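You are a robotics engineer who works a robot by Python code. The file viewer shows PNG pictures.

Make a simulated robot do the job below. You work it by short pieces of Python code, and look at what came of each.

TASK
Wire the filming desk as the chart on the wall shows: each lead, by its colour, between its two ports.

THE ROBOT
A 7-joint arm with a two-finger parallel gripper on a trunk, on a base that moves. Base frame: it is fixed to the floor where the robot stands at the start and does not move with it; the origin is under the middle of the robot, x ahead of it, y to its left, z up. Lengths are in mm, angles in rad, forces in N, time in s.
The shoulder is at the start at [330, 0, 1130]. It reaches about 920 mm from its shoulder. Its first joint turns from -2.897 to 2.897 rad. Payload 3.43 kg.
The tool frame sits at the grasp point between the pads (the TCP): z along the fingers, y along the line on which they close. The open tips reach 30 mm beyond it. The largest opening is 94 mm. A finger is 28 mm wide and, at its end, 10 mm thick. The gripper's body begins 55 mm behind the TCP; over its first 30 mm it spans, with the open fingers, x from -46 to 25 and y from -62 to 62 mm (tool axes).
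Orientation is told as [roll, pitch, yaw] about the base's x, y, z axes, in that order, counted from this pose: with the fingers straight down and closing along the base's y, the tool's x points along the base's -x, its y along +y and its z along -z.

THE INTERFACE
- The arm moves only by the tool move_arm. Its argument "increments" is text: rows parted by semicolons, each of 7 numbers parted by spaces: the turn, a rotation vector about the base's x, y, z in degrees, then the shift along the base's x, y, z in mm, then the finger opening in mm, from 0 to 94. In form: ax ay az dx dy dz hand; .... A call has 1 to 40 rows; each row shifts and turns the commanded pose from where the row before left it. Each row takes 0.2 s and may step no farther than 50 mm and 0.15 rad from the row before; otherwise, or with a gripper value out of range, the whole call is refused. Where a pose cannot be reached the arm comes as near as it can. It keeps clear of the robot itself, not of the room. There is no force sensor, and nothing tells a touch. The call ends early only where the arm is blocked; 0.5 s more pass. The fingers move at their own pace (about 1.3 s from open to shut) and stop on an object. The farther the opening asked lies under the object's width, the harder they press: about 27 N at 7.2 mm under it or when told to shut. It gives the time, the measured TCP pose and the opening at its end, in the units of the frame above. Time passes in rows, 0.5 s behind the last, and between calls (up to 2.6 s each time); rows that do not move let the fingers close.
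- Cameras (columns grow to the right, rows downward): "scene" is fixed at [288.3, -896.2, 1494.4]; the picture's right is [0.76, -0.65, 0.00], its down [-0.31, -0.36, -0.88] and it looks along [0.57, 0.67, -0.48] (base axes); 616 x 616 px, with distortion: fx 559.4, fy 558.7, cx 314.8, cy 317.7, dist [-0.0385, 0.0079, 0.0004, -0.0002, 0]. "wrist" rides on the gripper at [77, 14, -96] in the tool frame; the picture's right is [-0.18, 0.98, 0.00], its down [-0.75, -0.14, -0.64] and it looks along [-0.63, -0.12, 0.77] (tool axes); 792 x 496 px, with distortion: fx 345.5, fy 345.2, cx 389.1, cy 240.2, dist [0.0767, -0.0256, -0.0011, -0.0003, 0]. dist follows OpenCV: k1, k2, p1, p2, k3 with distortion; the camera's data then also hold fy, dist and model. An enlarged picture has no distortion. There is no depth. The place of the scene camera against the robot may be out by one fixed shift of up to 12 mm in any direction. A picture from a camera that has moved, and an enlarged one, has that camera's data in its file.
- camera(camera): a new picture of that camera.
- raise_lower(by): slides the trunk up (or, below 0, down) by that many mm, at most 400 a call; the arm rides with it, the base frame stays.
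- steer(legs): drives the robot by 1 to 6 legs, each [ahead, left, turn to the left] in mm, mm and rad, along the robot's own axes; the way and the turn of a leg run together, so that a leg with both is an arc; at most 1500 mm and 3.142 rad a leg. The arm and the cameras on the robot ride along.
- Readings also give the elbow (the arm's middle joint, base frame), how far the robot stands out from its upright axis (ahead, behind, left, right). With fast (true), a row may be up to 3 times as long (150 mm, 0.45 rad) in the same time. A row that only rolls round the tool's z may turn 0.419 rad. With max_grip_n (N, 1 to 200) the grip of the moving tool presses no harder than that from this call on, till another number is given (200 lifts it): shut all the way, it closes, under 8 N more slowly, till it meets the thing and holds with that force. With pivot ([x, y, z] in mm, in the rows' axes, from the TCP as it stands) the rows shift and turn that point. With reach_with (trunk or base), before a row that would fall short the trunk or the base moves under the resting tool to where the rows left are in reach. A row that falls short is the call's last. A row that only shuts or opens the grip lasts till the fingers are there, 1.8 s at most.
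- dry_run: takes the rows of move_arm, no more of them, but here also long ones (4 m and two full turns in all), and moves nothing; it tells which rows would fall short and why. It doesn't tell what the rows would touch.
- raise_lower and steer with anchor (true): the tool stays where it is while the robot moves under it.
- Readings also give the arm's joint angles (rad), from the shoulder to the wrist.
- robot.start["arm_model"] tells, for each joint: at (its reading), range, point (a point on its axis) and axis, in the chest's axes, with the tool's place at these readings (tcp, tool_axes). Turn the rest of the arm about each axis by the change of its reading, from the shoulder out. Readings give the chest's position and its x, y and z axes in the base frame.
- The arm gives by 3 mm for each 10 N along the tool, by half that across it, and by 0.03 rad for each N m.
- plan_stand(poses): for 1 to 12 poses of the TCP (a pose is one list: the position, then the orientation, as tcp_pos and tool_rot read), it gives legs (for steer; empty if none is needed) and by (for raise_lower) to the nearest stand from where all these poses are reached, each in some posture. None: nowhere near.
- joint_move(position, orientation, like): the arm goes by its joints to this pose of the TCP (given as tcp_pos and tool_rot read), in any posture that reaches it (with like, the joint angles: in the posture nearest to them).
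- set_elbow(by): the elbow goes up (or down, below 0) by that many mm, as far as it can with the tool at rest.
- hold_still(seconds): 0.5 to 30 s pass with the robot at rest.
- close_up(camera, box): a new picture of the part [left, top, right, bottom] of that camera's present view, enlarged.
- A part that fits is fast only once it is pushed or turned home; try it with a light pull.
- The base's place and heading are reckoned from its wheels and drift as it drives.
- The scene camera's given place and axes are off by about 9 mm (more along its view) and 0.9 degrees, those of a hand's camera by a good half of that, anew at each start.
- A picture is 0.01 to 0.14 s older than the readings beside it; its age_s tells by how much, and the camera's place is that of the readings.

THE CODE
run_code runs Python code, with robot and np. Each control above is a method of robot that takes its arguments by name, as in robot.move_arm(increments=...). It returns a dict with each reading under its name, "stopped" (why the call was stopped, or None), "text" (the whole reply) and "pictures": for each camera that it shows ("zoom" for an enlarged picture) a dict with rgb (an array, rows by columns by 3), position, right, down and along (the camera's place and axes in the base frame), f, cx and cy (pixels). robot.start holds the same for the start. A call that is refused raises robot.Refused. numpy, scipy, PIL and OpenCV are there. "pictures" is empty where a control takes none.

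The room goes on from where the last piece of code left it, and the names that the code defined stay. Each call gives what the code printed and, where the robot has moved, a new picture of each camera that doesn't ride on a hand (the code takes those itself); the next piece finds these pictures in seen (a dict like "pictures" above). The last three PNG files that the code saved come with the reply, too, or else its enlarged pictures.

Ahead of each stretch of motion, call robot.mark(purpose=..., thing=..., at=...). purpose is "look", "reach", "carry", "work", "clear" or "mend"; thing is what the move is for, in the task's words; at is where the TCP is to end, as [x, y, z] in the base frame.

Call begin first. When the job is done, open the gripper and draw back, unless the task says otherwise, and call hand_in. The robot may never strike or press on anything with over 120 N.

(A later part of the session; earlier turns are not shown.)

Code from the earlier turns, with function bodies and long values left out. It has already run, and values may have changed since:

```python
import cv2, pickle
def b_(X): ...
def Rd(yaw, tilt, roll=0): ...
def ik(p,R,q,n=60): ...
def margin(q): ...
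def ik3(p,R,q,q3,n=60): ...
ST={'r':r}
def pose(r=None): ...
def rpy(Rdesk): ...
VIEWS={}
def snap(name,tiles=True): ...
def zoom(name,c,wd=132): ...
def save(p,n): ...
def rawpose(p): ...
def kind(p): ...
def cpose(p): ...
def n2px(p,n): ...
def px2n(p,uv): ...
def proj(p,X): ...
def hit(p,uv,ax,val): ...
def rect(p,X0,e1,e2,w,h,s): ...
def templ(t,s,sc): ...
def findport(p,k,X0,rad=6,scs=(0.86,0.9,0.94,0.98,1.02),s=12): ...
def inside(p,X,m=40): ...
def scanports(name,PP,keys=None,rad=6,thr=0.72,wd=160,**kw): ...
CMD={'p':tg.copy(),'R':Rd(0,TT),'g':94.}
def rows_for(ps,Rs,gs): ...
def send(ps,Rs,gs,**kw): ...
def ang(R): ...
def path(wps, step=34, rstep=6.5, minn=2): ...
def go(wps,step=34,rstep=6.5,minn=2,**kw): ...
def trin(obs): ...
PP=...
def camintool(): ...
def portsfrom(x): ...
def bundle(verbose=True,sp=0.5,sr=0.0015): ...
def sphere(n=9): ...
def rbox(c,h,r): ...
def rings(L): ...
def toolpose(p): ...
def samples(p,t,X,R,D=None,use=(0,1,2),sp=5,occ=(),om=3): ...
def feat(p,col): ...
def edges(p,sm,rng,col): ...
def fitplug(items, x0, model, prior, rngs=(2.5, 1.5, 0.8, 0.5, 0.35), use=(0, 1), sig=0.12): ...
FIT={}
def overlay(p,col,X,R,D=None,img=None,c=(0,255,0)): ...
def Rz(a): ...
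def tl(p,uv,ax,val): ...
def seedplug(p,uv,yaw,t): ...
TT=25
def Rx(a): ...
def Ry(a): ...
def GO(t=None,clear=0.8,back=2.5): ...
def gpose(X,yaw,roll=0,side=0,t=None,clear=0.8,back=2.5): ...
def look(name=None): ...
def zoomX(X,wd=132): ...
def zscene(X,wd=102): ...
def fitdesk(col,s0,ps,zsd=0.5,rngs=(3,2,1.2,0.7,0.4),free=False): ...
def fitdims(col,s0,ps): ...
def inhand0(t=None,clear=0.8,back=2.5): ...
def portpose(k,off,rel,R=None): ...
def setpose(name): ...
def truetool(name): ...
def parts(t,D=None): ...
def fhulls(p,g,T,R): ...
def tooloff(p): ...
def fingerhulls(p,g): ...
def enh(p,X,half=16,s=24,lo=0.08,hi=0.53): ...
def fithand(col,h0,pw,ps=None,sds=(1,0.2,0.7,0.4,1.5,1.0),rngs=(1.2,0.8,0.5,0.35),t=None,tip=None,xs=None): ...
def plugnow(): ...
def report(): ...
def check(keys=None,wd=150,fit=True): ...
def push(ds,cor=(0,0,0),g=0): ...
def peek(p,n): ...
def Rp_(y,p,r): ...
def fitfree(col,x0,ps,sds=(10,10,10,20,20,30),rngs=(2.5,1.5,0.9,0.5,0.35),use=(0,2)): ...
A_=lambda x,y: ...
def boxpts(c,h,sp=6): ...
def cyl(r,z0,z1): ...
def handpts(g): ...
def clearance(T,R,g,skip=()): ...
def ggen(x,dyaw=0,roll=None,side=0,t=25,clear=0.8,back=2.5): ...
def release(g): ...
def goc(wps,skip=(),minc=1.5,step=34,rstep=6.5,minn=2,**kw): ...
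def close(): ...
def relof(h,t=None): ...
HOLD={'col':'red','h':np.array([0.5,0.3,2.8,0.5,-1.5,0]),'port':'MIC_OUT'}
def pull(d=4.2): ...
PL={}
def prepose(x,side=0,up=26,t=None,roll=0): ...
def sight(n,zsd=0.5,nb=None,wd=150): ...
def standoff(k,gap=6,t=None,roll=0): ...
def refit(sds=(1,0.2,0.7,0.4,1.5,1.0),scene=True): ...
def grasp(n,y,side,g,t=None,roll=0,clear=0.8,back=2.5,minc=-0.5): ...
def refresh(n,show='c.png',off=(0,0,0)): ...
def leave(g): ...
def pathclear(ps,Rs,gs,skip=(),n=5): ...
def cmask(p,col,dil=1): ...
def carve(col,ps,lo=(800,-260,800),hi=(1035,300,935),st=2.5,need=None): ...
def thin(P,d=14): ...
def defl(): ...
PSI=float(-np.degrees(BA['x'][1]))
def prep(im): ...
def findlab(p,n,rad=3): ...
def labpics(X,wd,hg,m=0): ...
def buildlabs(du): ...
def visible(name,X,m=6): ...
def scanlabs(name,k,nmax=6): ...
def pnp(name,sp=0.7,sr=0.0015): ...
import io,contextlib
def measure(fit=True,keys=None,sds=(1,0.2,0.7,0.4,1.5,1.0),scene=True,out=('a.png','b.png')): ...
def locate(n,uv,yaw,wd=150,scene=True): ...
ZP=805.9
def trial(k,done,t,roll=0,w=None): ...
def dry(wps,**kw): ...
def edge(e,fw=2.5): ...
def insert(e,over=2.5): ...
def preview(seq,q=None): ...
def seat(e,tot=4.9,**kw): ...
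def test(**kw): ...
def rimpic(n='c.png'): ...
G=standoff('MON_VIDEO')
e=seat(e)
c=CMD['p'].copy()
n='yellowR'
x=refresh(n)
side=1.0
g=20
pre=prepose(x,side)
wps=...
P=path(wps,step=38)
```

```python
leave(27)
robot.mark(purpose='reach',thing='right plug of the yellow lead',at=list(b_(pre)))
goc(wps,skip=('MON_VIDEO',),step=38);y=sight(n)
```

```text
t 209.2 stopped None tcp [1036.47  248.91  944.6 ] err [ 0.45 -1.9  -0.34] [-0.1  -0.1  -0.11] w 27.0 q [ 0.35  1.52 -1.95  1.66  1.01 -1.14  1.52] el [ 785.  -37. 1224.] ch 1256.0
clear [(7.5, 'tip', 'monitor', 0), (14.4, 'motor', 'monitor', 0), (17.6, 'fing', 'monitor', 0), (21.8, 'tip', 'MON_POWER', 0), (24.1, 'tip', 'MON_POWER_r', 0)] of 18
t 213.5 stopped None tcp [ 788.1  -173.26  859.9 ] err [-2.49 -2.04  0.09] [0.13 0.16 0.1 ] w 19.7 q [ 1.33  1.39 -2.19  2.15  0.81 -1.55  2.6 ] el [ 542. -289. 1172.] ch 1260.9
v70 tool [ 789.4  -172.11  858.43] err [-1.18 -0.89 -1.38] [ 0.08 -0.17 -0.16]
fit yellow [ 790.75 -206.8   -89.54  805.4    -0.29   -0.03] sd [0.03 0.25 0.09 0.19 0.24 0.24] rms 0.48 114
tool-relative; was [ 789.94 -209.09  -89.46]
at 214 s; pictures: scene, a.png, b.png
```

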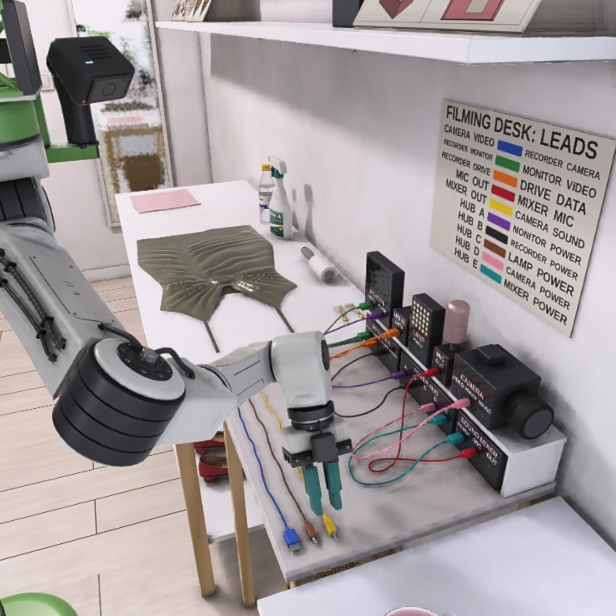

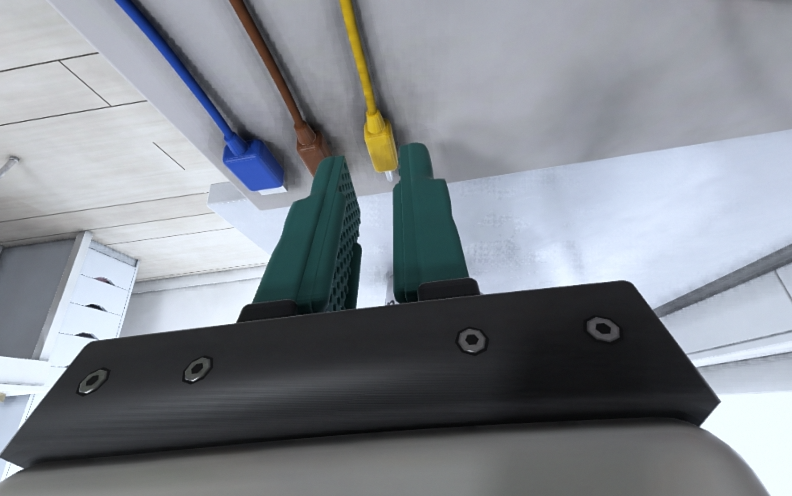

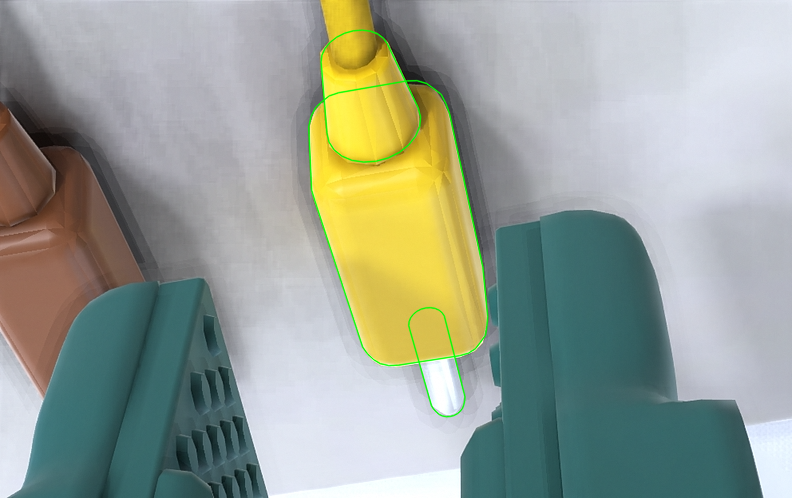

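```python
y[3]-=0.2;r=grasp(n,y,side,g,back=2.7)
assert 10<r['gripper_width']<12
G=standoff('MIX_OUT');c=CMD['p'].copy();print(G)
wps=[(c+[2,-12,20],(y[2]+1,TT),0),(np.array([825,-280,875.]),(-74,TT),0),(np.array([892,-322,882.]),(-45,TT),0),(np.array([962,-262,880.]),(-14,TT),0),(G+[-12,-4,3],(PSI,TT),0),(G,(PSI,TT),0)]
P=path(wps);pathclear(*P);dry(wps);print(preview(list(zip(P[0],P[1])))[[0,5,10,-1]])
```

```text
clear [(1.8, 'tip', 'desk', 3), (25.6, 'fing', 'desk', 3), (65.5, 'tip', 'tableR', 3), (71.5, 'cam', 'desk', 3), (74.2, 'rail', 'desk', 3)] of 4
t 214.6 stopped None tcp [ 792.74 -180.11  834.4 ] err [ 0.03 -2.28 -0.09] [0.3  0.26 0.13] w 19.7 q [ 1.35  1.3  -2.18  2.08  0.75 -1.56  2.53] el [ 532. -281. 1141.] ch 1259.6
t 216.2 stopped None tcp [ 792.99 -180.23  834.9 ] err [ 0.28 -2.4   0.41] [0.19 0.21 0.27] w 10.7 q [ 1.35  1.3  -2.18  2.08  0.75 -1.56  2.53] el [ 532. -281. 1141.] ch 1259.7
[1019.55 -203.23  865.83]
clear [(13.8, 'tip', 'desk', 0), (18.9, 'tip', 'MIX_MIC', 16), (21.4, 'tip', 'MIX_MIC_r', 16), (22.6, 'tip', 'rack', 16), (29.3, 'fing', 'MIX_MIC', 16)] of 17
every row is in reach
[[ 1.36  1.32 -2.17  2.1   0.76 -1.57  2.52]
 [ 1.42  1.49 -2.15  1.88  0.81 -1.14  1.89]
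 [ 1.31  1.55 -2.18  1.7   0.94 -0.77  1.29]
 [ 1.03  1.55 -2.22  1.51  1.23 -0.56  0.75]]
at 216 s; pictures: scene
```

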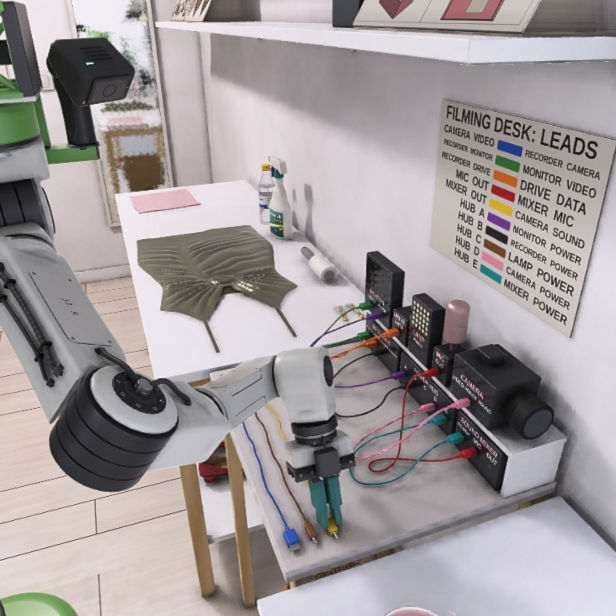

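```python
robot.mark(purpose='carry',thing='yellow lead to MIXER OUT',at=list(b_(G)))
goc(wps,minc=-0.5);e=measure()
```

```text
clear [(13.8, 'tip', 'desk', 0), (18.9, 'tip', 'MIX_MIC', 16), (21.4, 'tip', 'MIX_MIC_r', 16), (22.6, 'tip', 'rack', 16), (29.3, 'fing', 'MIX_MIC', 16)] of 17
t 220.6 stopped None tcp [1021.04 -205.52  865.6 ] err [ 1.49 -2.29 -0.23] [-0.16  0.02 -0.08] w 10.7 q [ 1.05  1.53 -2.17  1.5   1.22 -0.6   0.71] el [ 635. -248. 1223.] ch 1257.8
v71 tool [1020.68 -207.34  866.13] err [ 1.13 -4.11  0.29] [ 0.03 -0.07 -0.19]
rims [] labels ['MIX_MIC', 'MIX_POWER', 'HUB_E']
pnp 3 [-0.45  0.81 -0.06] [0.01 0.01 0.02] res 1.16
hand yellow [ 1.18  0.24 -0.09  0.2  -2.44  0.28] sd [0.06 0.04 0.08 0.1  0.18 0.72] rms 0.65 100
plug front [-18.41  -3.3   -0.12] tip [-4.42 -3.24  0.46] yaw,pitch,roll [ 0.25 -2.36  0.11]
at 221 s; pictures: scene, b.png, a.png
```

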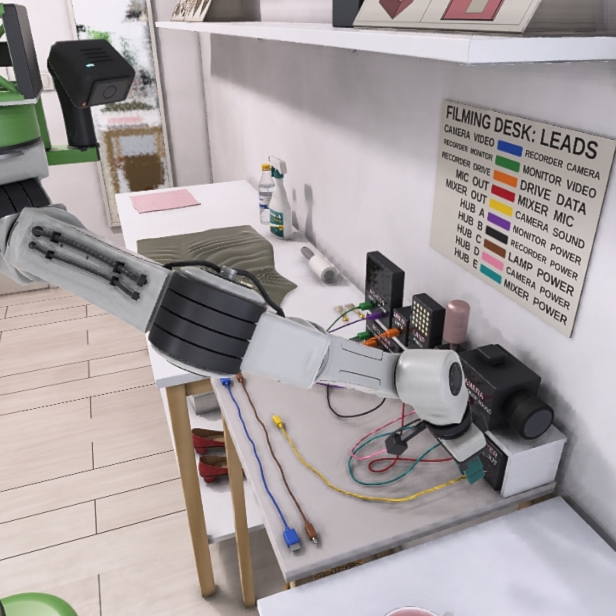

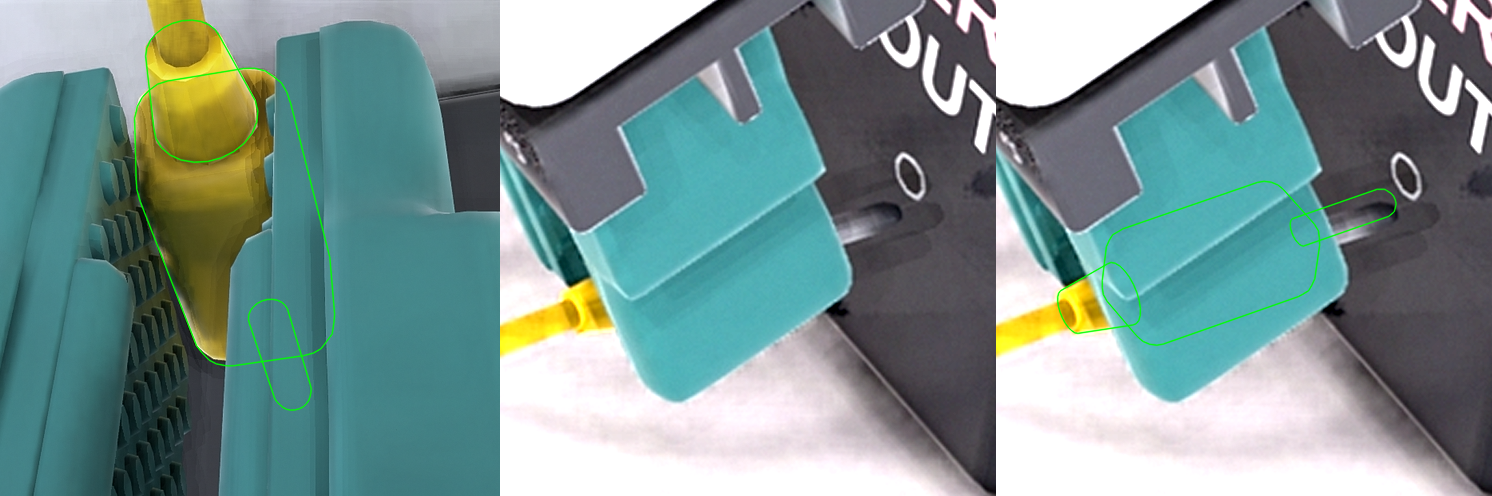

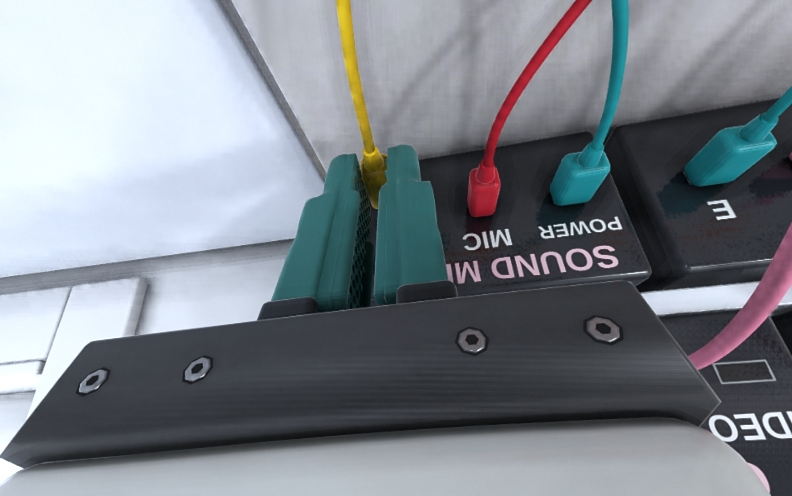

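```python
print(HOLD)
pz=ST['pz'];sz=ST['sz']
for sds,sc in [((1,0.2,0.7,0.4,1.5,1.0),False),((1,0.2,0.5,0.4,0.3,1.0),False),((1,0.2,0.5,0.4,0.3,1.0),True)]:
    X,B=plugnow()
    h,rel,im=fithand('yellow',HOLD['h'],pz,enh(sz,X+[-8,0,0],40,5) if sc else None,sds=sds,t=None)
    HOLD['rel']=rel;report()
X,B=plugnow();q=enh(sz,X+[-8,0,0],31,8);im=overlay(pz,'yellow',X,B)
save(np.hstack([im[:496,150:650],q['rgb'],overlay(q,'yellow',X,B)]),'b.png')
```

```text
{'col': 'yellow', 'h': array([0.2, 0.2, 0.2, 0.4, 0. , 0. ]), 't': None, 'rel': (array([-14.5 ,   0.24,  37.65]), array([[-0.92,  0.  , -0.38],
       [ 0.  ,  1.  , -0.01],
       [ 0.38, -0.01, -0.92]])), 'port': 'MIX_OUT', 'hl': array([ 1.18,  0.24, -0.09,  0.2 , -2.44,  0.28])}
hand yellow [ 0.72  0.25 -0.15  0.04 -1.54  0.88] sd [0.52 0.12 0.34 0.15 0.48 0.7 ] rms 0.53 56
plug front [-18.87  -3.29  -0.18] tip [-4.87 -3.27  0.18] yaw,pitch,roll [ 0.08 -1.46  0.7 ]
hand yellow [-0.18  0.34  0.16 -0.19 -0.3   0.74] sd [0.38 0.1  0.27 0.15 0.26 0.72] rms 0.58 53
plug front [-19.77  -3.19   0.13] tip [-5.77 -3.23  0.19] yaw,pitch,roll [-0.14 -0.23  0.56]
hand yellow [ 1.35 -0.13 -1.21 -0.56 -0.3   0.22] sd [0.05 0.04 0.05 0.1  0.12 0.71] rms 0.77 96
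plug front [-18.24  -3.67  -1.24] tip [-4.24 -3.8  -1.19] yaw,pitch,roll [-0.52 -0.22  0.04]
at 221 s; pictures: b.png
```

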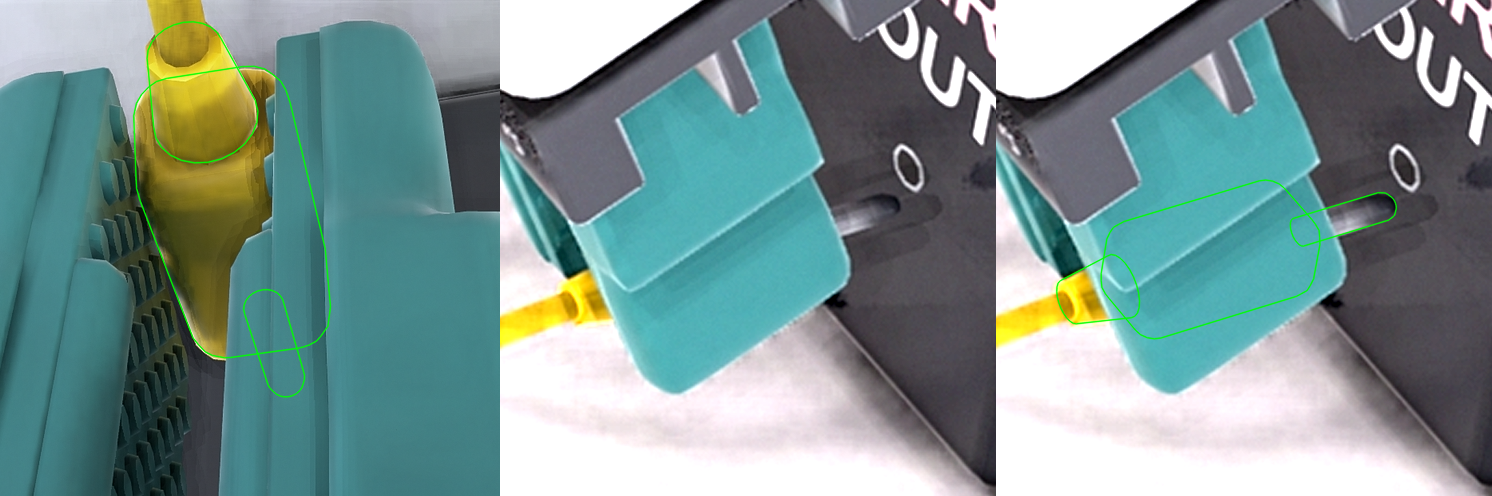

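```python
HOLD['h']=np.array([1.3,0.0,-1.15,-0.35,-0.3,0.2]);HOLD['hl']=HOLD['h'].copy();HOLD['rel']=relof(HOLD['h']);e=report()
print('ring predicted',proj(q,PP['MIX_OUT']))
e=edge(e,2.2)
```

```text
plug front [-18.29  -3.54  -1.18] tip [-4.29 -3.61 -1.13] yaw,pitch,roll [-0.31 -0.22  0.02]
ring predicted [407.84 167.08]
t 221.3 stopped None tcp [1021.43 -202.73  867.1 ] err [-0.28 -3.11  0.12] [-0.05  0.02 -0.09] w 10.7 q [ 1.04  1.53 -2.17  1.51  1.21 -0.61  0.73] el [ 638. -250. 1221.] ch 1257.8
v72 tool [1021.57 -200.61  866.54] err [-0.15 -1.   -0.44] [-0.06 -0.05 -0.08]
rims [] labels ['MIX_MIC', 'MIX_POWER', 'HUB_E']
pnp 3 [-0.12 -0.97  0.67] [-0.06 -0.02 -0.02] res 1.39
hand yellow [ 1.4  -0.15 -1.08 -0.64 -0.49 -0.26] sd [0.05 0.04 0.05 0.09 0.12 0.67] rms 0.65 96
plug front [-16.88   1.07   0.14] tip [-2.88  0.9   0.25] yaw,pitch,roll [-0.71 -0.46 -0.4 ]
at 221 s; pictures: scene, b.png, a.png
```

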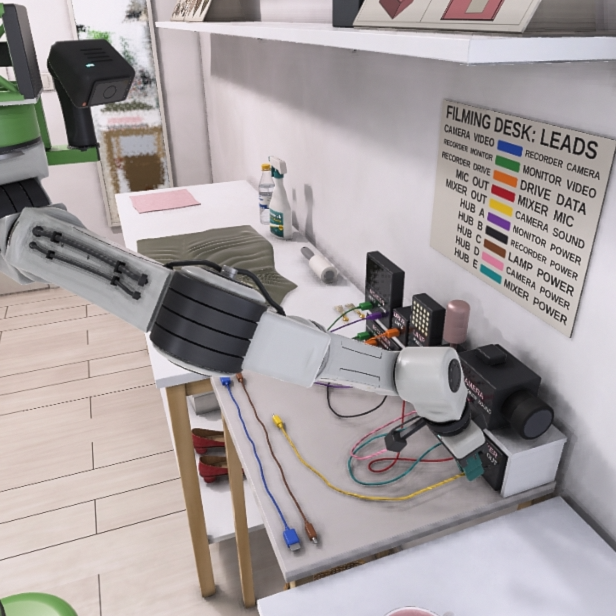

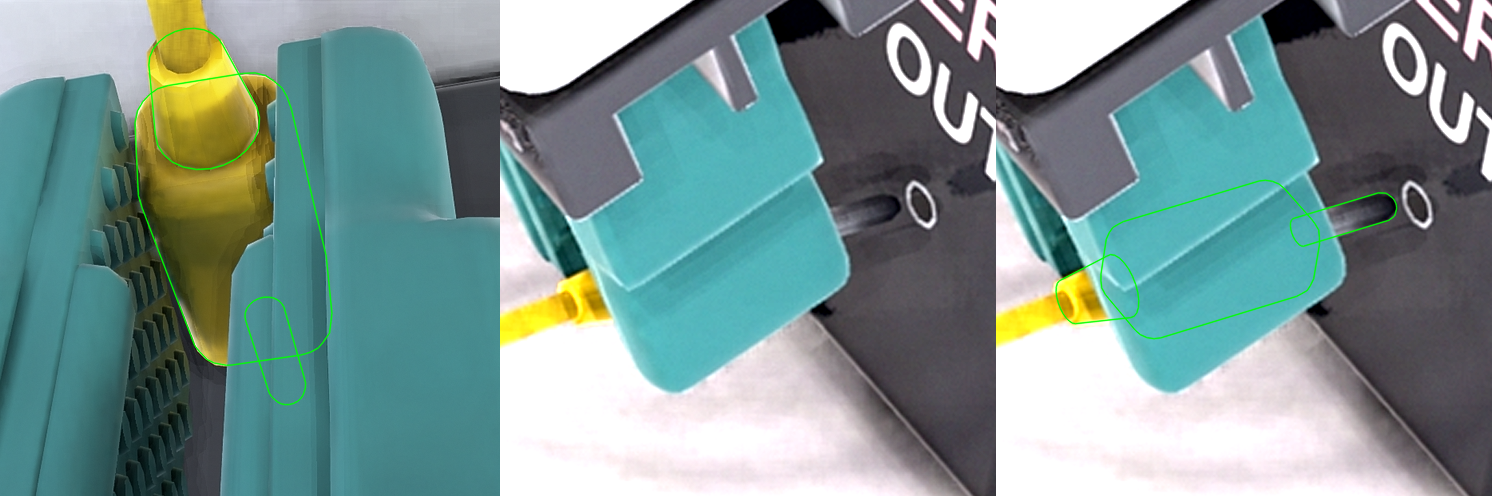

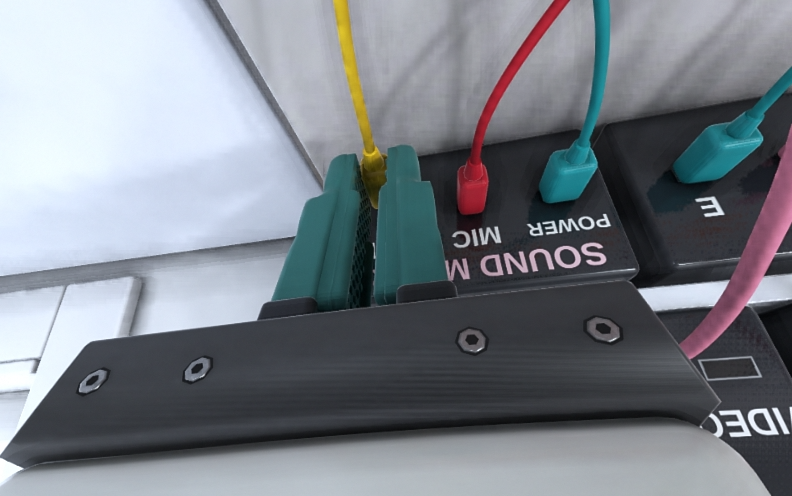

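```python
e=seat(e,sds=(1,0.2,0.5,0.4,0.5,1.0))
```

```text
t 223.3 stopped None tcp [1037.36 -201.89  867.1 ] err [-5.88 -1.51  0.34] [-0.06  0.53  0.08] w 10.7 q [ 1.    1.51 -2.15  1.43  1.29 -0.62  0.65] el [ 655. -236. 1220.] ch 1257.9
v73 tool [1038.44 -202.34  868.07] err [-4.8  -1.96  1.31] [ 0.02 -0.61 -0.11]
rims [] labels ['MIX_MIC', 'MIX_POWER', 'HUB_E']
pnp 3 [-0.57 -0.26 -0.55] [-0.06  0.03  0.01] res 0.82
hand yellow [ 1.02 -0.   -0.7  -0.41 -0.9  -0.23] sd [0.08 0.05 0.07 0.11 0.16 0.68] rms 0.60 94
plug front [-1.2   0.14  0.43] tip [12.8   0.05  0.49] yaw,pitch,roll [-0.38 -0.27 -0.4 ]
deflection 5.4 with standoff grip [-0.83 -0.01  0.04]
at 223 s; pictures: scene, a.png, c.png
```

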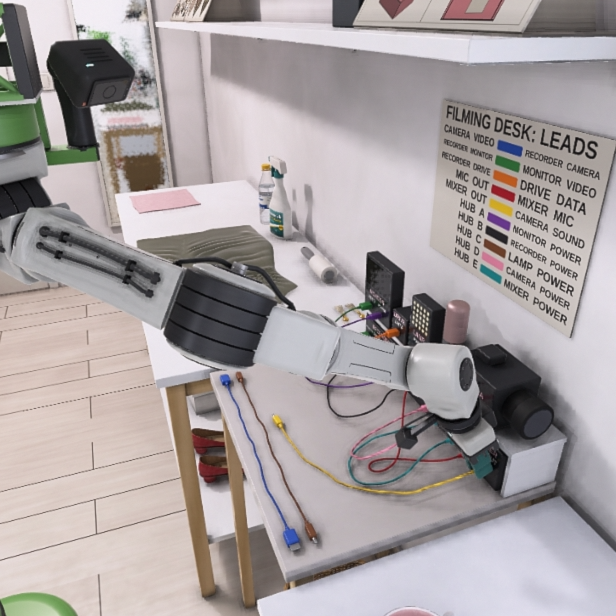

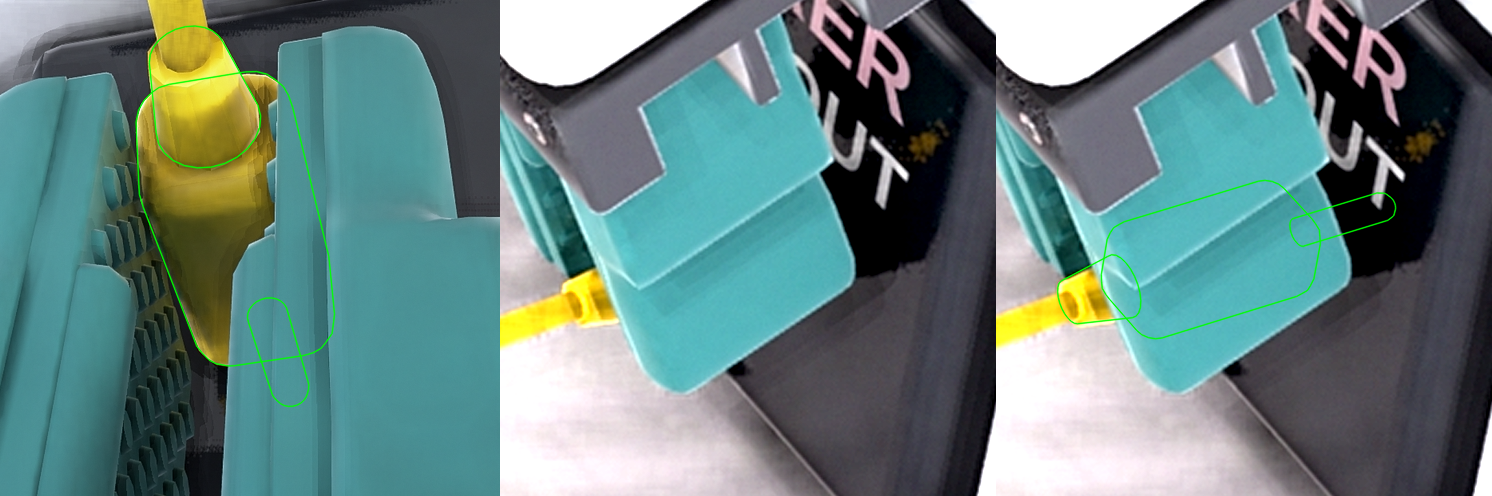

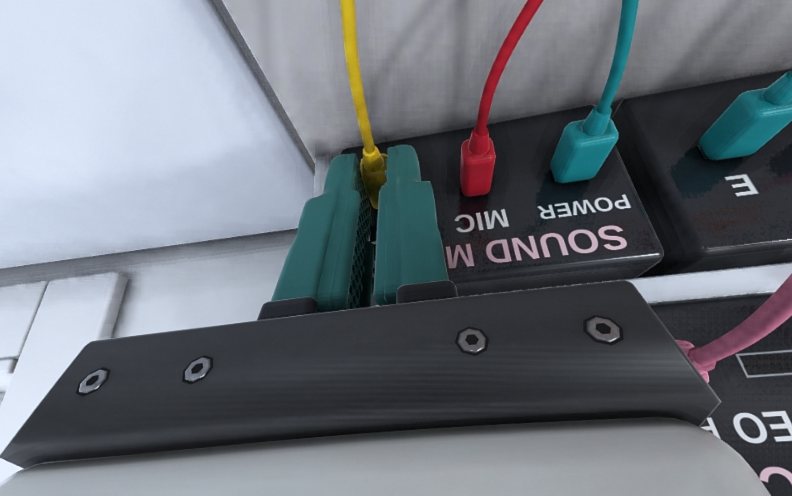

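```python
T1,R1=tooloff(VIEWS[ST['v']]['full']);cl=clearance(T1,R1,10.7);print(cl[:6])
assert cl[0][0]>1.0
HOLD['h']=np.array([1.2,-0.05,-0.9,-0.45,-0.6,-0.2])
push([1.4,2.4]);e=measure(sds=(1,0.2,0.5,0.4,0.5,1.0));print('defl',defl())
if -0.4<e[0][0]<0.9: e=test(sds=(1,0.2,0.5,0.4,0.5,1.0))
```

```text
[(4.6, 'tip', 'rack'), (10.5, 'motor', 'camera'), (14.4, 'fing', 'rack'), (16.9, 'fing', 'camera'), (18.3, 'tip', 'camera'), (18.5, 'tip', 'MIX_MIC')]
t 224.0 stopped None tcp [1039.71 -202.55  866.4 ] err [-5.93 -2.19 -0.36] [-0.16  0.76 -0.08] w 10.7 q [ 0.99  1.51 -2.15  1.42  1.3  -0.63  0.64] el [ 654. -235. 1216.] ch 1257.9
v74 tool [1037.78 -202.1   867.69] err [-7.86 -1.74  0.94] [-0.02 -0.86 -0.09]
rims [] labels ['MIX_MIC', 'MIX_POWER', 'HUB_E']
pnp 3 [ 1.15 -0.37 -0.1 ] [-0.07 -0.01 -0.06] res 1.64
hand yellow [ 0.89  0.12 -0.5  -0.1  -1.31  0.05] sd [0.07 0.04 0.07 0.11 0.15 0.68] rms 0.55 95
plug front [-0.35  0.21  0.68] tip [13.65  0.17  0.8 ] yaw,pitch,roll [-0.17 -0.47 -0.11]
defl 6.738008243078446
t 224.8 stopped None tcp [1039.27 -202.49  865.9 ] err [ 1.56 -2.06 -0.86] [-0.26 -0.1  -0.01] w 10.7 q [ 1.    1.51 -2.15  1.44  1.26 -0.62  0.67] el [ 650. -239. 1214.] ch 1259.1
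v75 tool [1037.72 -201.92  867.38] err [ 0.01 -1.49  0.63] [-0.12  0.1  -0.34]
rims [] labels ['MIX_MIC', 'MIX_POWER', 'HUB_E']
pnp 3 [ 0.61 -0.48 -0.24] [-0.02 -0.   -0.06] res 0.87
hand yellow [ 1.12  0.01 -0.75 -0.31 -0.94 -0.44] sd [0.08 0.05 0.07 0.12 0.16 0.68] rms 0.62 94
plug front [-0.27  0.08  0.42] tip [13.73 -0.04  0.68] yaw,pitch,roll [-0.49 -1.04 -0.8 ]
deflection -0.6
HELD MIX_OUT
at 225 s; pictures: scene, a.png, b.png, c.png
```

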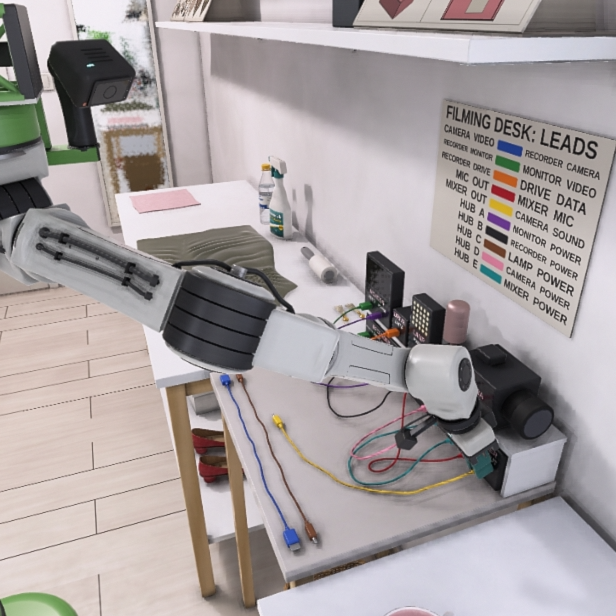

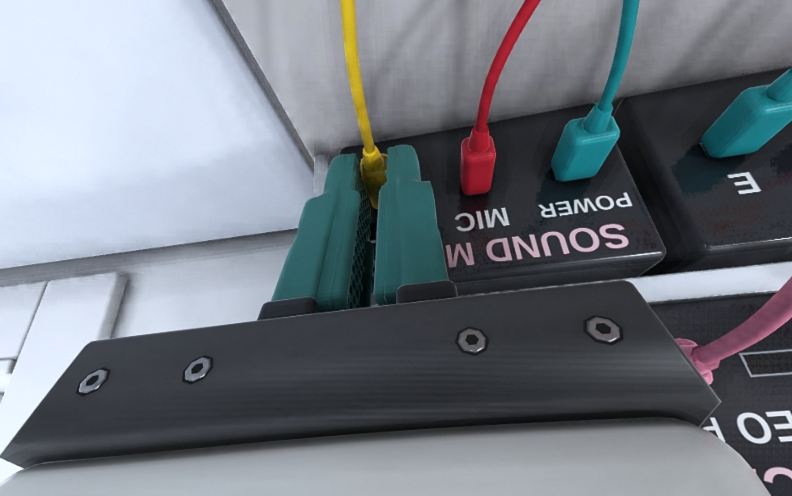

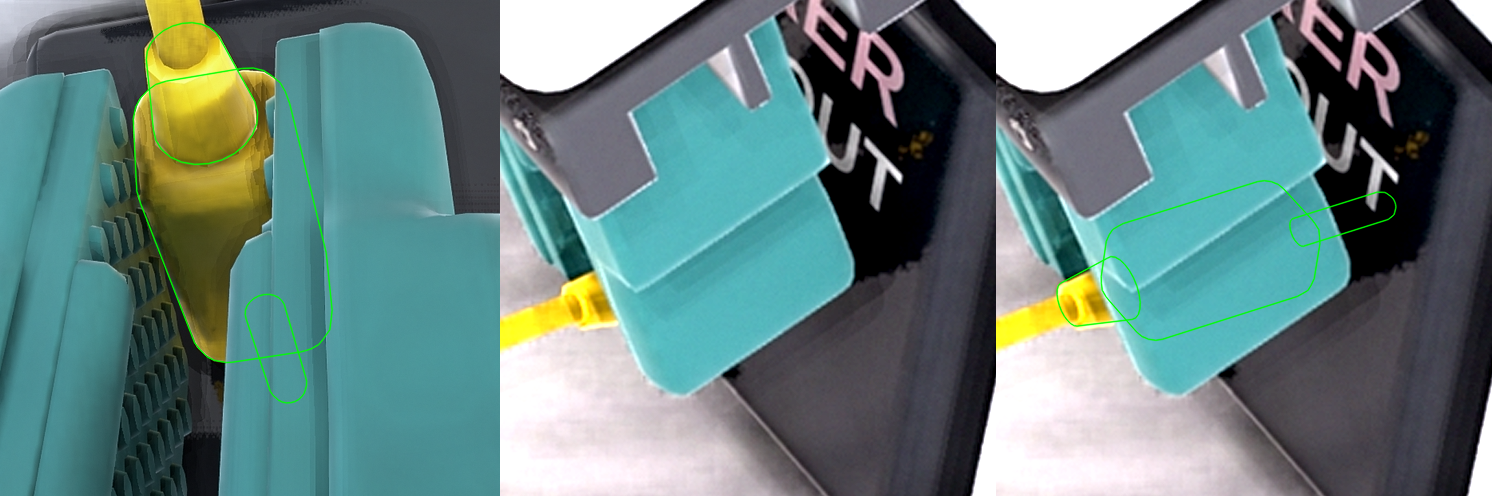

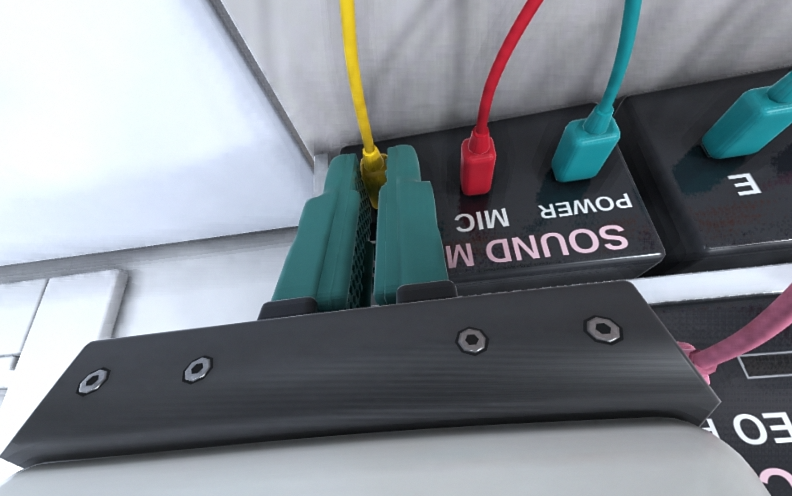

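```python
z=robot.close_up(camera='scene',box=[226,370,328,472])['pictures']['zoom'];save(z,'a.png')
```

```text
at 225 s; pictures: a.png
```

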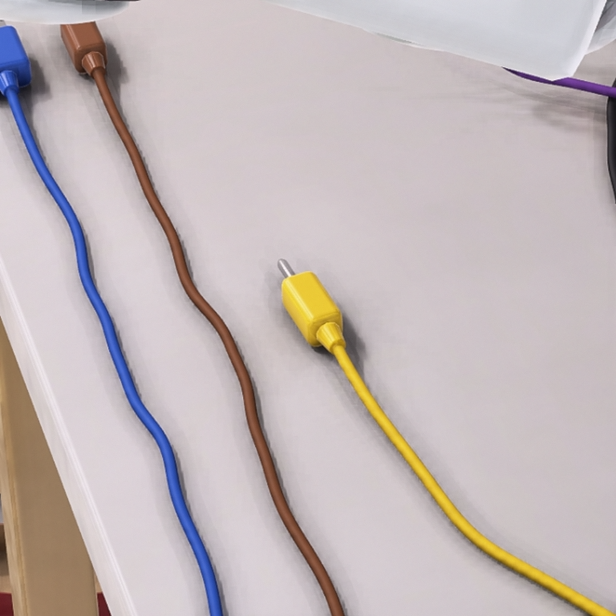

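```python
s0=seedplug(z,(311,308),98,'j');print(s0)
x,ims=fitdesk('yellow',s0,[z],zsd=0.05)
x6,ims2=fitfree('yellow',[x[0],x[1],ZP,x[2],0,0],[z],sds=(10,10,0.7,20,10,20))
save(np.hstack([cv2.resize(i[230:390,230:390],None,fx=4,fy=4,interpolation=cv2.INTER_CUBIC) for i in [z['rgb'],ims[0],ims2[0]]]),'a.png')
```

```text
[786.15  83.42  98.  ]
fit yellow [786.81  83.2   95.53 805.89   0.07  -0.33] sd [0.04 0.1  0.16 0.05 0.22 0.28] rms 0.68 88
fit yellow [786.89  83.58 805.5   95.68   0.12  -2.65] sd [0.22 0.85 0.68 0.18 0.36 0.59] rms 0.55 89
at 225 s; pictures: a.png
```

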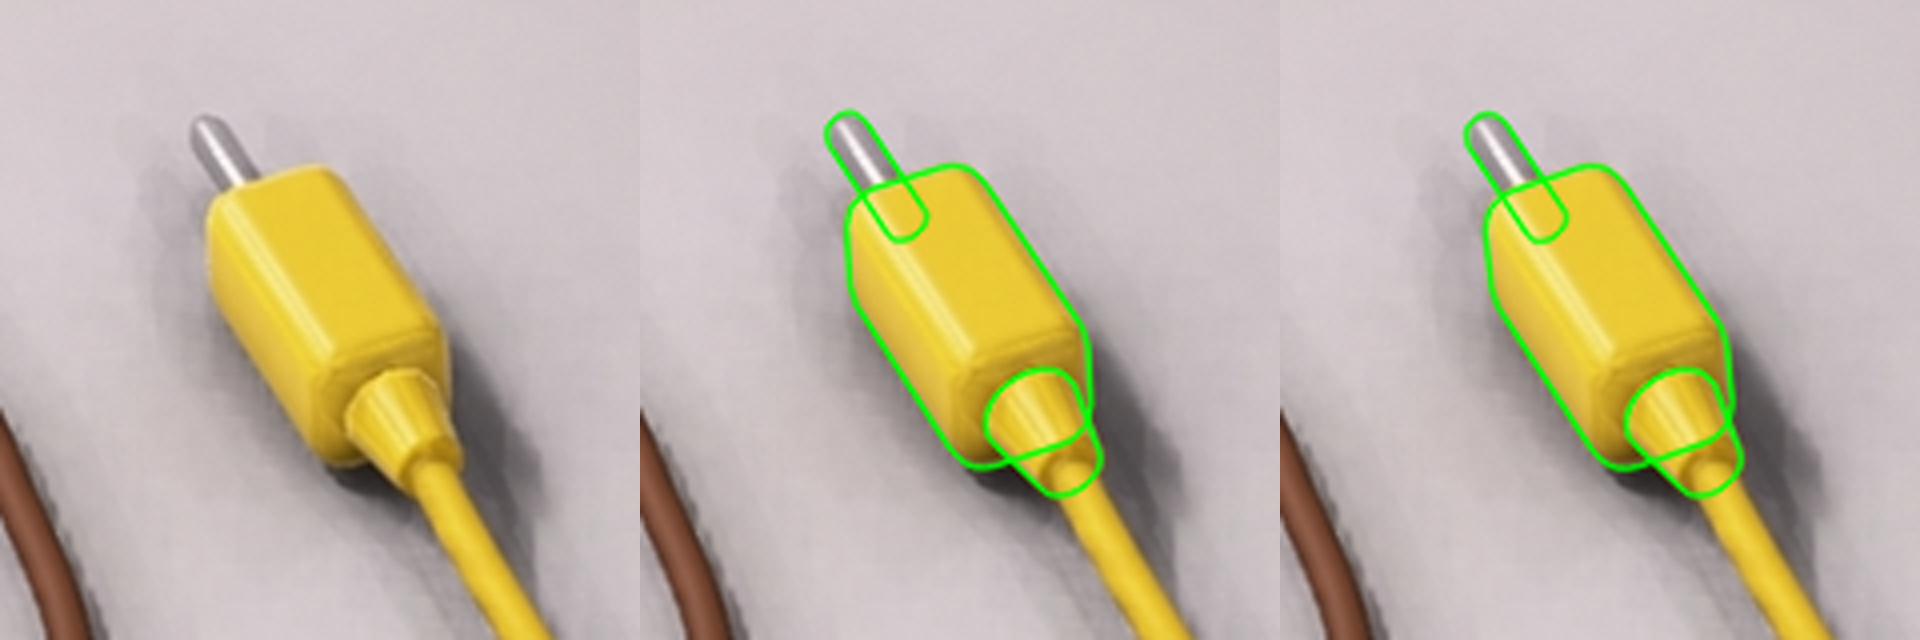

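```python
c=CMD['p'].copy();n='yellowL';PL[n]=x[:3].copy();x=PL[n];side=-1.0;g=20
pre=prepose(x,side);print(pre)
wps=[(c+[-12,-1,24],(PSI,TT),g),(np.array([988,-204,948.]),(4,TT),g),(np.array([900,-125,975.]),(38,TT),g),(np.array([812,5,922.]),(83,TT),g),(pre,(x[2],TT),g)]
P=path(wps,step=38);print(preview(list(zip(P[0],P[1])))[[0,4,8,12,-1]]);pathclear(*P,skip=('MIX_OUT',))
dry(wps+[(gpose((x[0],x[1],ZP),x[2],0,side),(x[2],TT),g)],step=38)
```

```text
[791.46  45.61 859.81]
[[ 1.03  1.53 -2.14  1.49  1.25 -0.63  0.69]
 [ 1.24  1.74 -2.09  1.86  1.33 -0.63  0.56]
 [ 1.31  1.82 -2.07  2.09  1.52 -0.58  0.07]
 [ 1.28  1.8  -2.09  2.22  1.59 -0.6  -0.32]
 [ 1.08  1.61 -2.26  2.22  1.44 -0.62 -0.62]]
clear [(10.0, 'tip', 'rack', 0), (16.5, 'tip', 'MIX_MIC', 0), (16.9, 'motor', 'camera', 0), (18.6, 'tip', 'MIX_MIC_r', 0), (18.8, 'tip', 'camera', 0)] of 19
every row is in reach
at 225 s; pictures: scene
```

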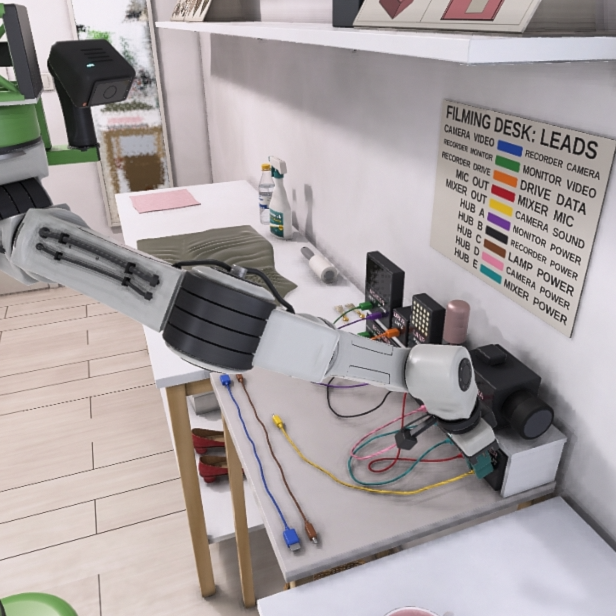

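```python
leave(g)
robot.mark(purpose='reach',thing='free plug of the yellow lead',at=list(b_(pre)))
goc(wps,skip=('MIX_OUT',),step=38);y=sight(n)
def seatfit(k,col,roll=0,pic=None,sd=(3,0.25,0.25,0.6,0.6,3),rngs=(1.5,0.9,0.5,0.35)):
    sz=pic or zscene(PP[k]+[-14,0,0]);x0=np.r_[PP[k],PSI,0,roll]
    with contextlib.redirect_stdout(io.StringIO()): x,ims=fitfree(col,x0,[sz],sds=sd,rngs=rngs)
    d=Rz(PSI).T@(x[:3]-PP[k]);print(k,col,'offset',d,'ang',x[3:]-[PSI,0,0],'rms %.2f'%FIT['rms'],FIT['n'])
    c=proj(sz,PP[k]+[-14,0,0]).astype(int);sl=(slice(max(c[1]-90,0),c[1]+90),slice(max(c[0]-110,0),c[0]+110))
    return d,np.vstack([cv2.resize(i[sl],(440,360),interpolation=cv2.INTER_CUBIC) for i in [sz['rgb'],ims[0]]])
o=[seatfit(k,cc) for k,cc in [('MIX_OUT','yellow'),('MIX_MIC','red'),('MIX_POWER','teal')]]
save(np.hstack([i[1] for i in o]),'c.png')
```

```text
t 225.6 stopped None tcp [1037.11 -202.4   866.1 ] err [-1.59 -1.98 -0.66] [-0.26 -0.21 -0.01] w 19.6 q [ 1.01  1.51 -2.15  1.44  1.25 -0.62  0.68] el [ 650. -238. 1215.] ch 1259.2
clear [(9.5, 'tip', 'rack', 0), (12.9, 'tip', 'MIX_MIC', 0), (15.0, 'tip', 'MIX_MIC_r', 0), (16.4, 'motor', 'camera', 0), (18.3, 'tip', 'camera', 0)] of 19
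t 229.9 stopped None tcp [790.52  41.75 859.3 ] err [-0.94 -3.86 -0.51] [-0.03  0.15  0.15] w 19.6 q [ 1.08  1.62 -2.26  2.22  1.45 -0.62 -0.64] el [ 623. -259. 1252.] ch 1256.4
v76 tool [790.08  42.54 859.64] err [-1.38 -3.07 -0.17] [0.04 0.08 0.08]
fit yellow [787.08  83.34  95.65 805.75  -0.37  -0.09] sd [0.03 0.26 0.1  0.19 0.24 0.25] rms 0.44 112
tool-relative; was [786.81  83.2   95.53]
MIX_OUT yellow offset [ 0.24 -0.12  0.07] ang [-0.29 -0.76 -2.8 ] rms 0.53 116
MIX_MIC red offset [-0.23  0.07 -0.03] ang [0.61 0.28 0.79] rms 0.50 114
MIX_POWER teal offset [ 0.15 -0.22 -0.08] ang [ 0.04 -0.45  0.45] rms 0.50 107
at 230 s; pictures: scene, a.png, b.png, c.png
```

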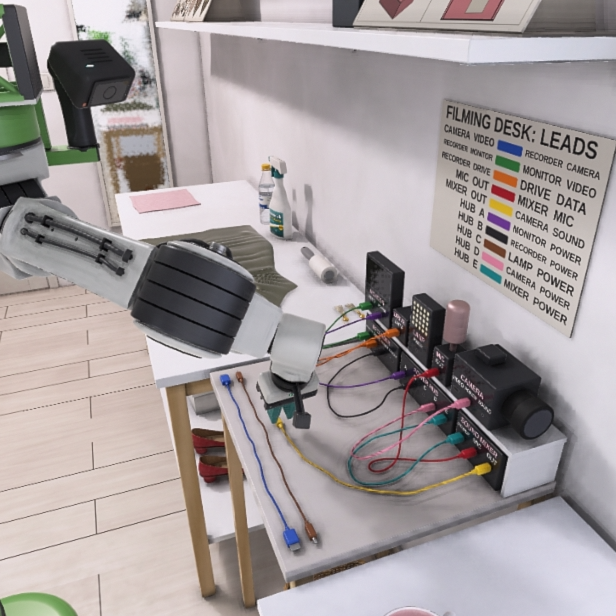

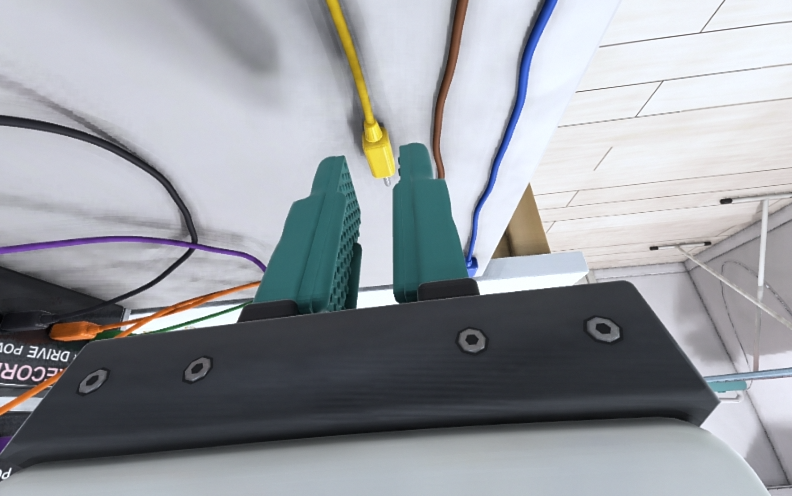

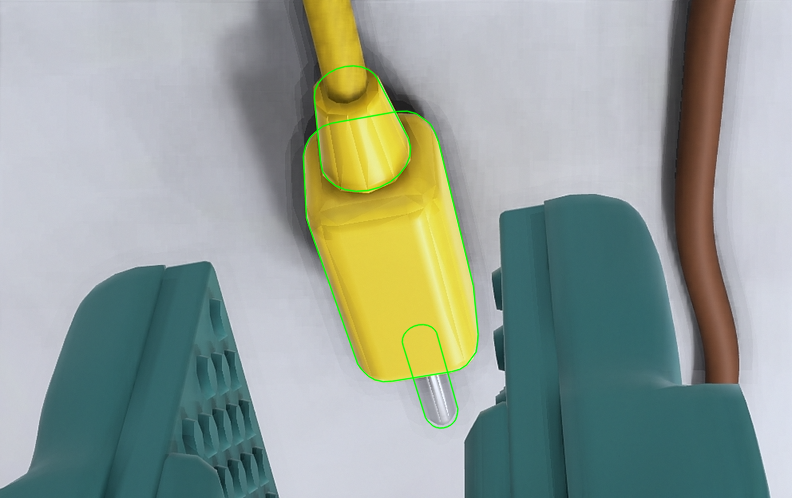

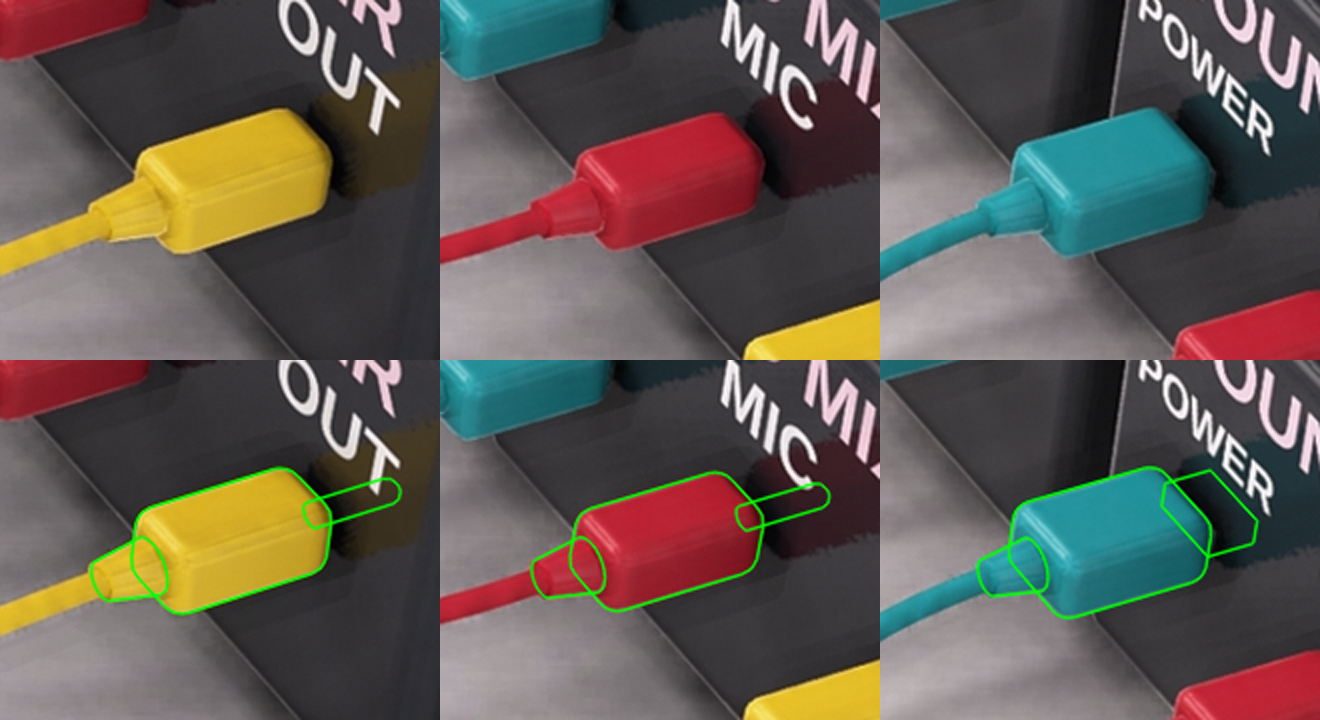

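```python
y[3]-=0.2;r=grasp(n,y,side,g,back=2.7)
assert 10<r['gripper_width']<12
G=standoff('CAM_SOUND');c=CMD['p'].copy();print(G)
wps=[(c+[4,-2,26],(y[2]-3,TT),0),(np.array([845,5,940.]),(68,TT),0),(np.array([922,-108,972.]),(28,TT),0),(np.array([980,-160,956.]),(5,TT),0),(G+[-10,0,2],(PSI,TT),0),(G,(PSI,TT),0)]
P=path(wps);pathclear(*P);dry(wps);print(preview(list(zip(P[0],P[1])))[[0,5,10,-1]])
```

```text
clear [(0.9, 'tip', 'desk', 3), (24.8, 'fing', 'desk', 3), (70.7, 'cam', 'desk', 3), (73.3, 'rail', 'desk', 3), (94.0, 'motor', 'desk', 3)] of 4
t 231.0 stopped None tcp [792.44  54.94 833.1 ] err [ 0.22 -3.64 -0.53] [ 0.09  0.11 -0.11] w 19.6 q [ 1.05  1.55 -2.29  2.17  1.37 -0.62 -0.59] el [ 637. -254. 1223.] ch 1256.4
t 231.8 stopped None tcp [788.82  56.21 833.6 ] err [-3.4  -2.37 -0.03] [ 0.09  0.11 -0.11] w 10.9 q [ 1.05  1.55 -2.29  2.18  1.36 -0.62 -0.58] el [ 636. -251. 1224.] ch 1256.4
[1019.14 -165.27  944.79]
clear [(13.6, 'tip', 'desk', 0), (16.8, 'tip', 'CAM_POWER', 16), (19.3, 'tip', 'CAM_POWER_r', 16), (22.7, 'tip', 'camera', 16), (28.4, 'fing', 'CAM_POWER', 16)] of 17
every row is in reach
[[ 1.06  1.57 -2.27  2.2   1.37 -0.63 -0.55]
 [ 1.22  1.72 -2.07  2.25  1.41 -0.65 -0.09]
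 [ 1.29  1.72 -2.01  2.09  1.3  -0.7   0.38]
 [ 1.1   1.59 -2.    1.7   1.2  -0.81  0.79]]
at 232 s; pictures: scene
```

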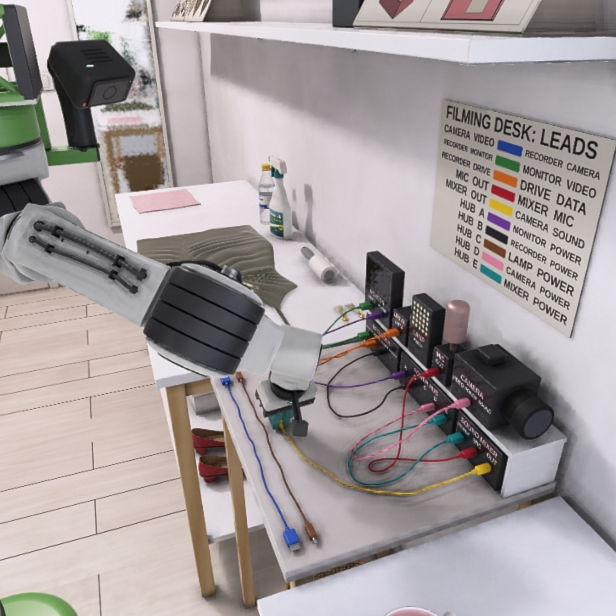

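```python
robot.mark(purpose='carry',thing='yellow lead to CAMERA SOUND',at=list(b_(G)))
goc(wps,minc=-0.5);SD=(1,0.2,0.7,0.4,0.6,1.0);e=measure(sds=SD)
```

```text
clear [(13.6, 'tip', 'desk', 0), (16.8, 'tip', 'CAM_POWER', 16), (19.3, 'tip', 'CAM_POWER_r', 16), (22.7, 'tip', 'camera', 16), (28.4, 'fing', 'CAM_POWER', 16)] of 17
t 235.8 stopped None tcp [1018.95 -167.98  945.3 ] err [-0.19 -2.72  0.51] [ 0.05 -0.32  0.07] w 10.9 q [ 1.11  1.57 -1.99  1.7   1.18 -0.81  0.78] el [ 620. -262. 1247.] ch 1261.0
v77 tool [1018.73 -167.44  945.53] err [-0.41 -2.17  0.74] [-0.09  0.26 -0.09]
rims ['CAM_VIDEO'] labels ['CAM_POWER', 'MIX_MIC', 'MIX_OUT', 'MIX_POWER', 'CAM_VIDEO', 'HUB_E']
pnp 7 [-0.33 -0.54  0.23] [ 0.03 -0.01  0.03] res 0.96
hand yellow [-1.33  0.04  0.76 -0.16  0.4  -0.08] sd [0.07 0.04 0.05 0.1  0.11 0.8 ] rms 0.70 88
plug front [-22.14  -2.84   1.68] tip [-8.14 -2.89  1.65] yaw,pitch,roll [-0.22  0.13 -0.13]
at 236 s; pictures: scene, b.png, a.png
```

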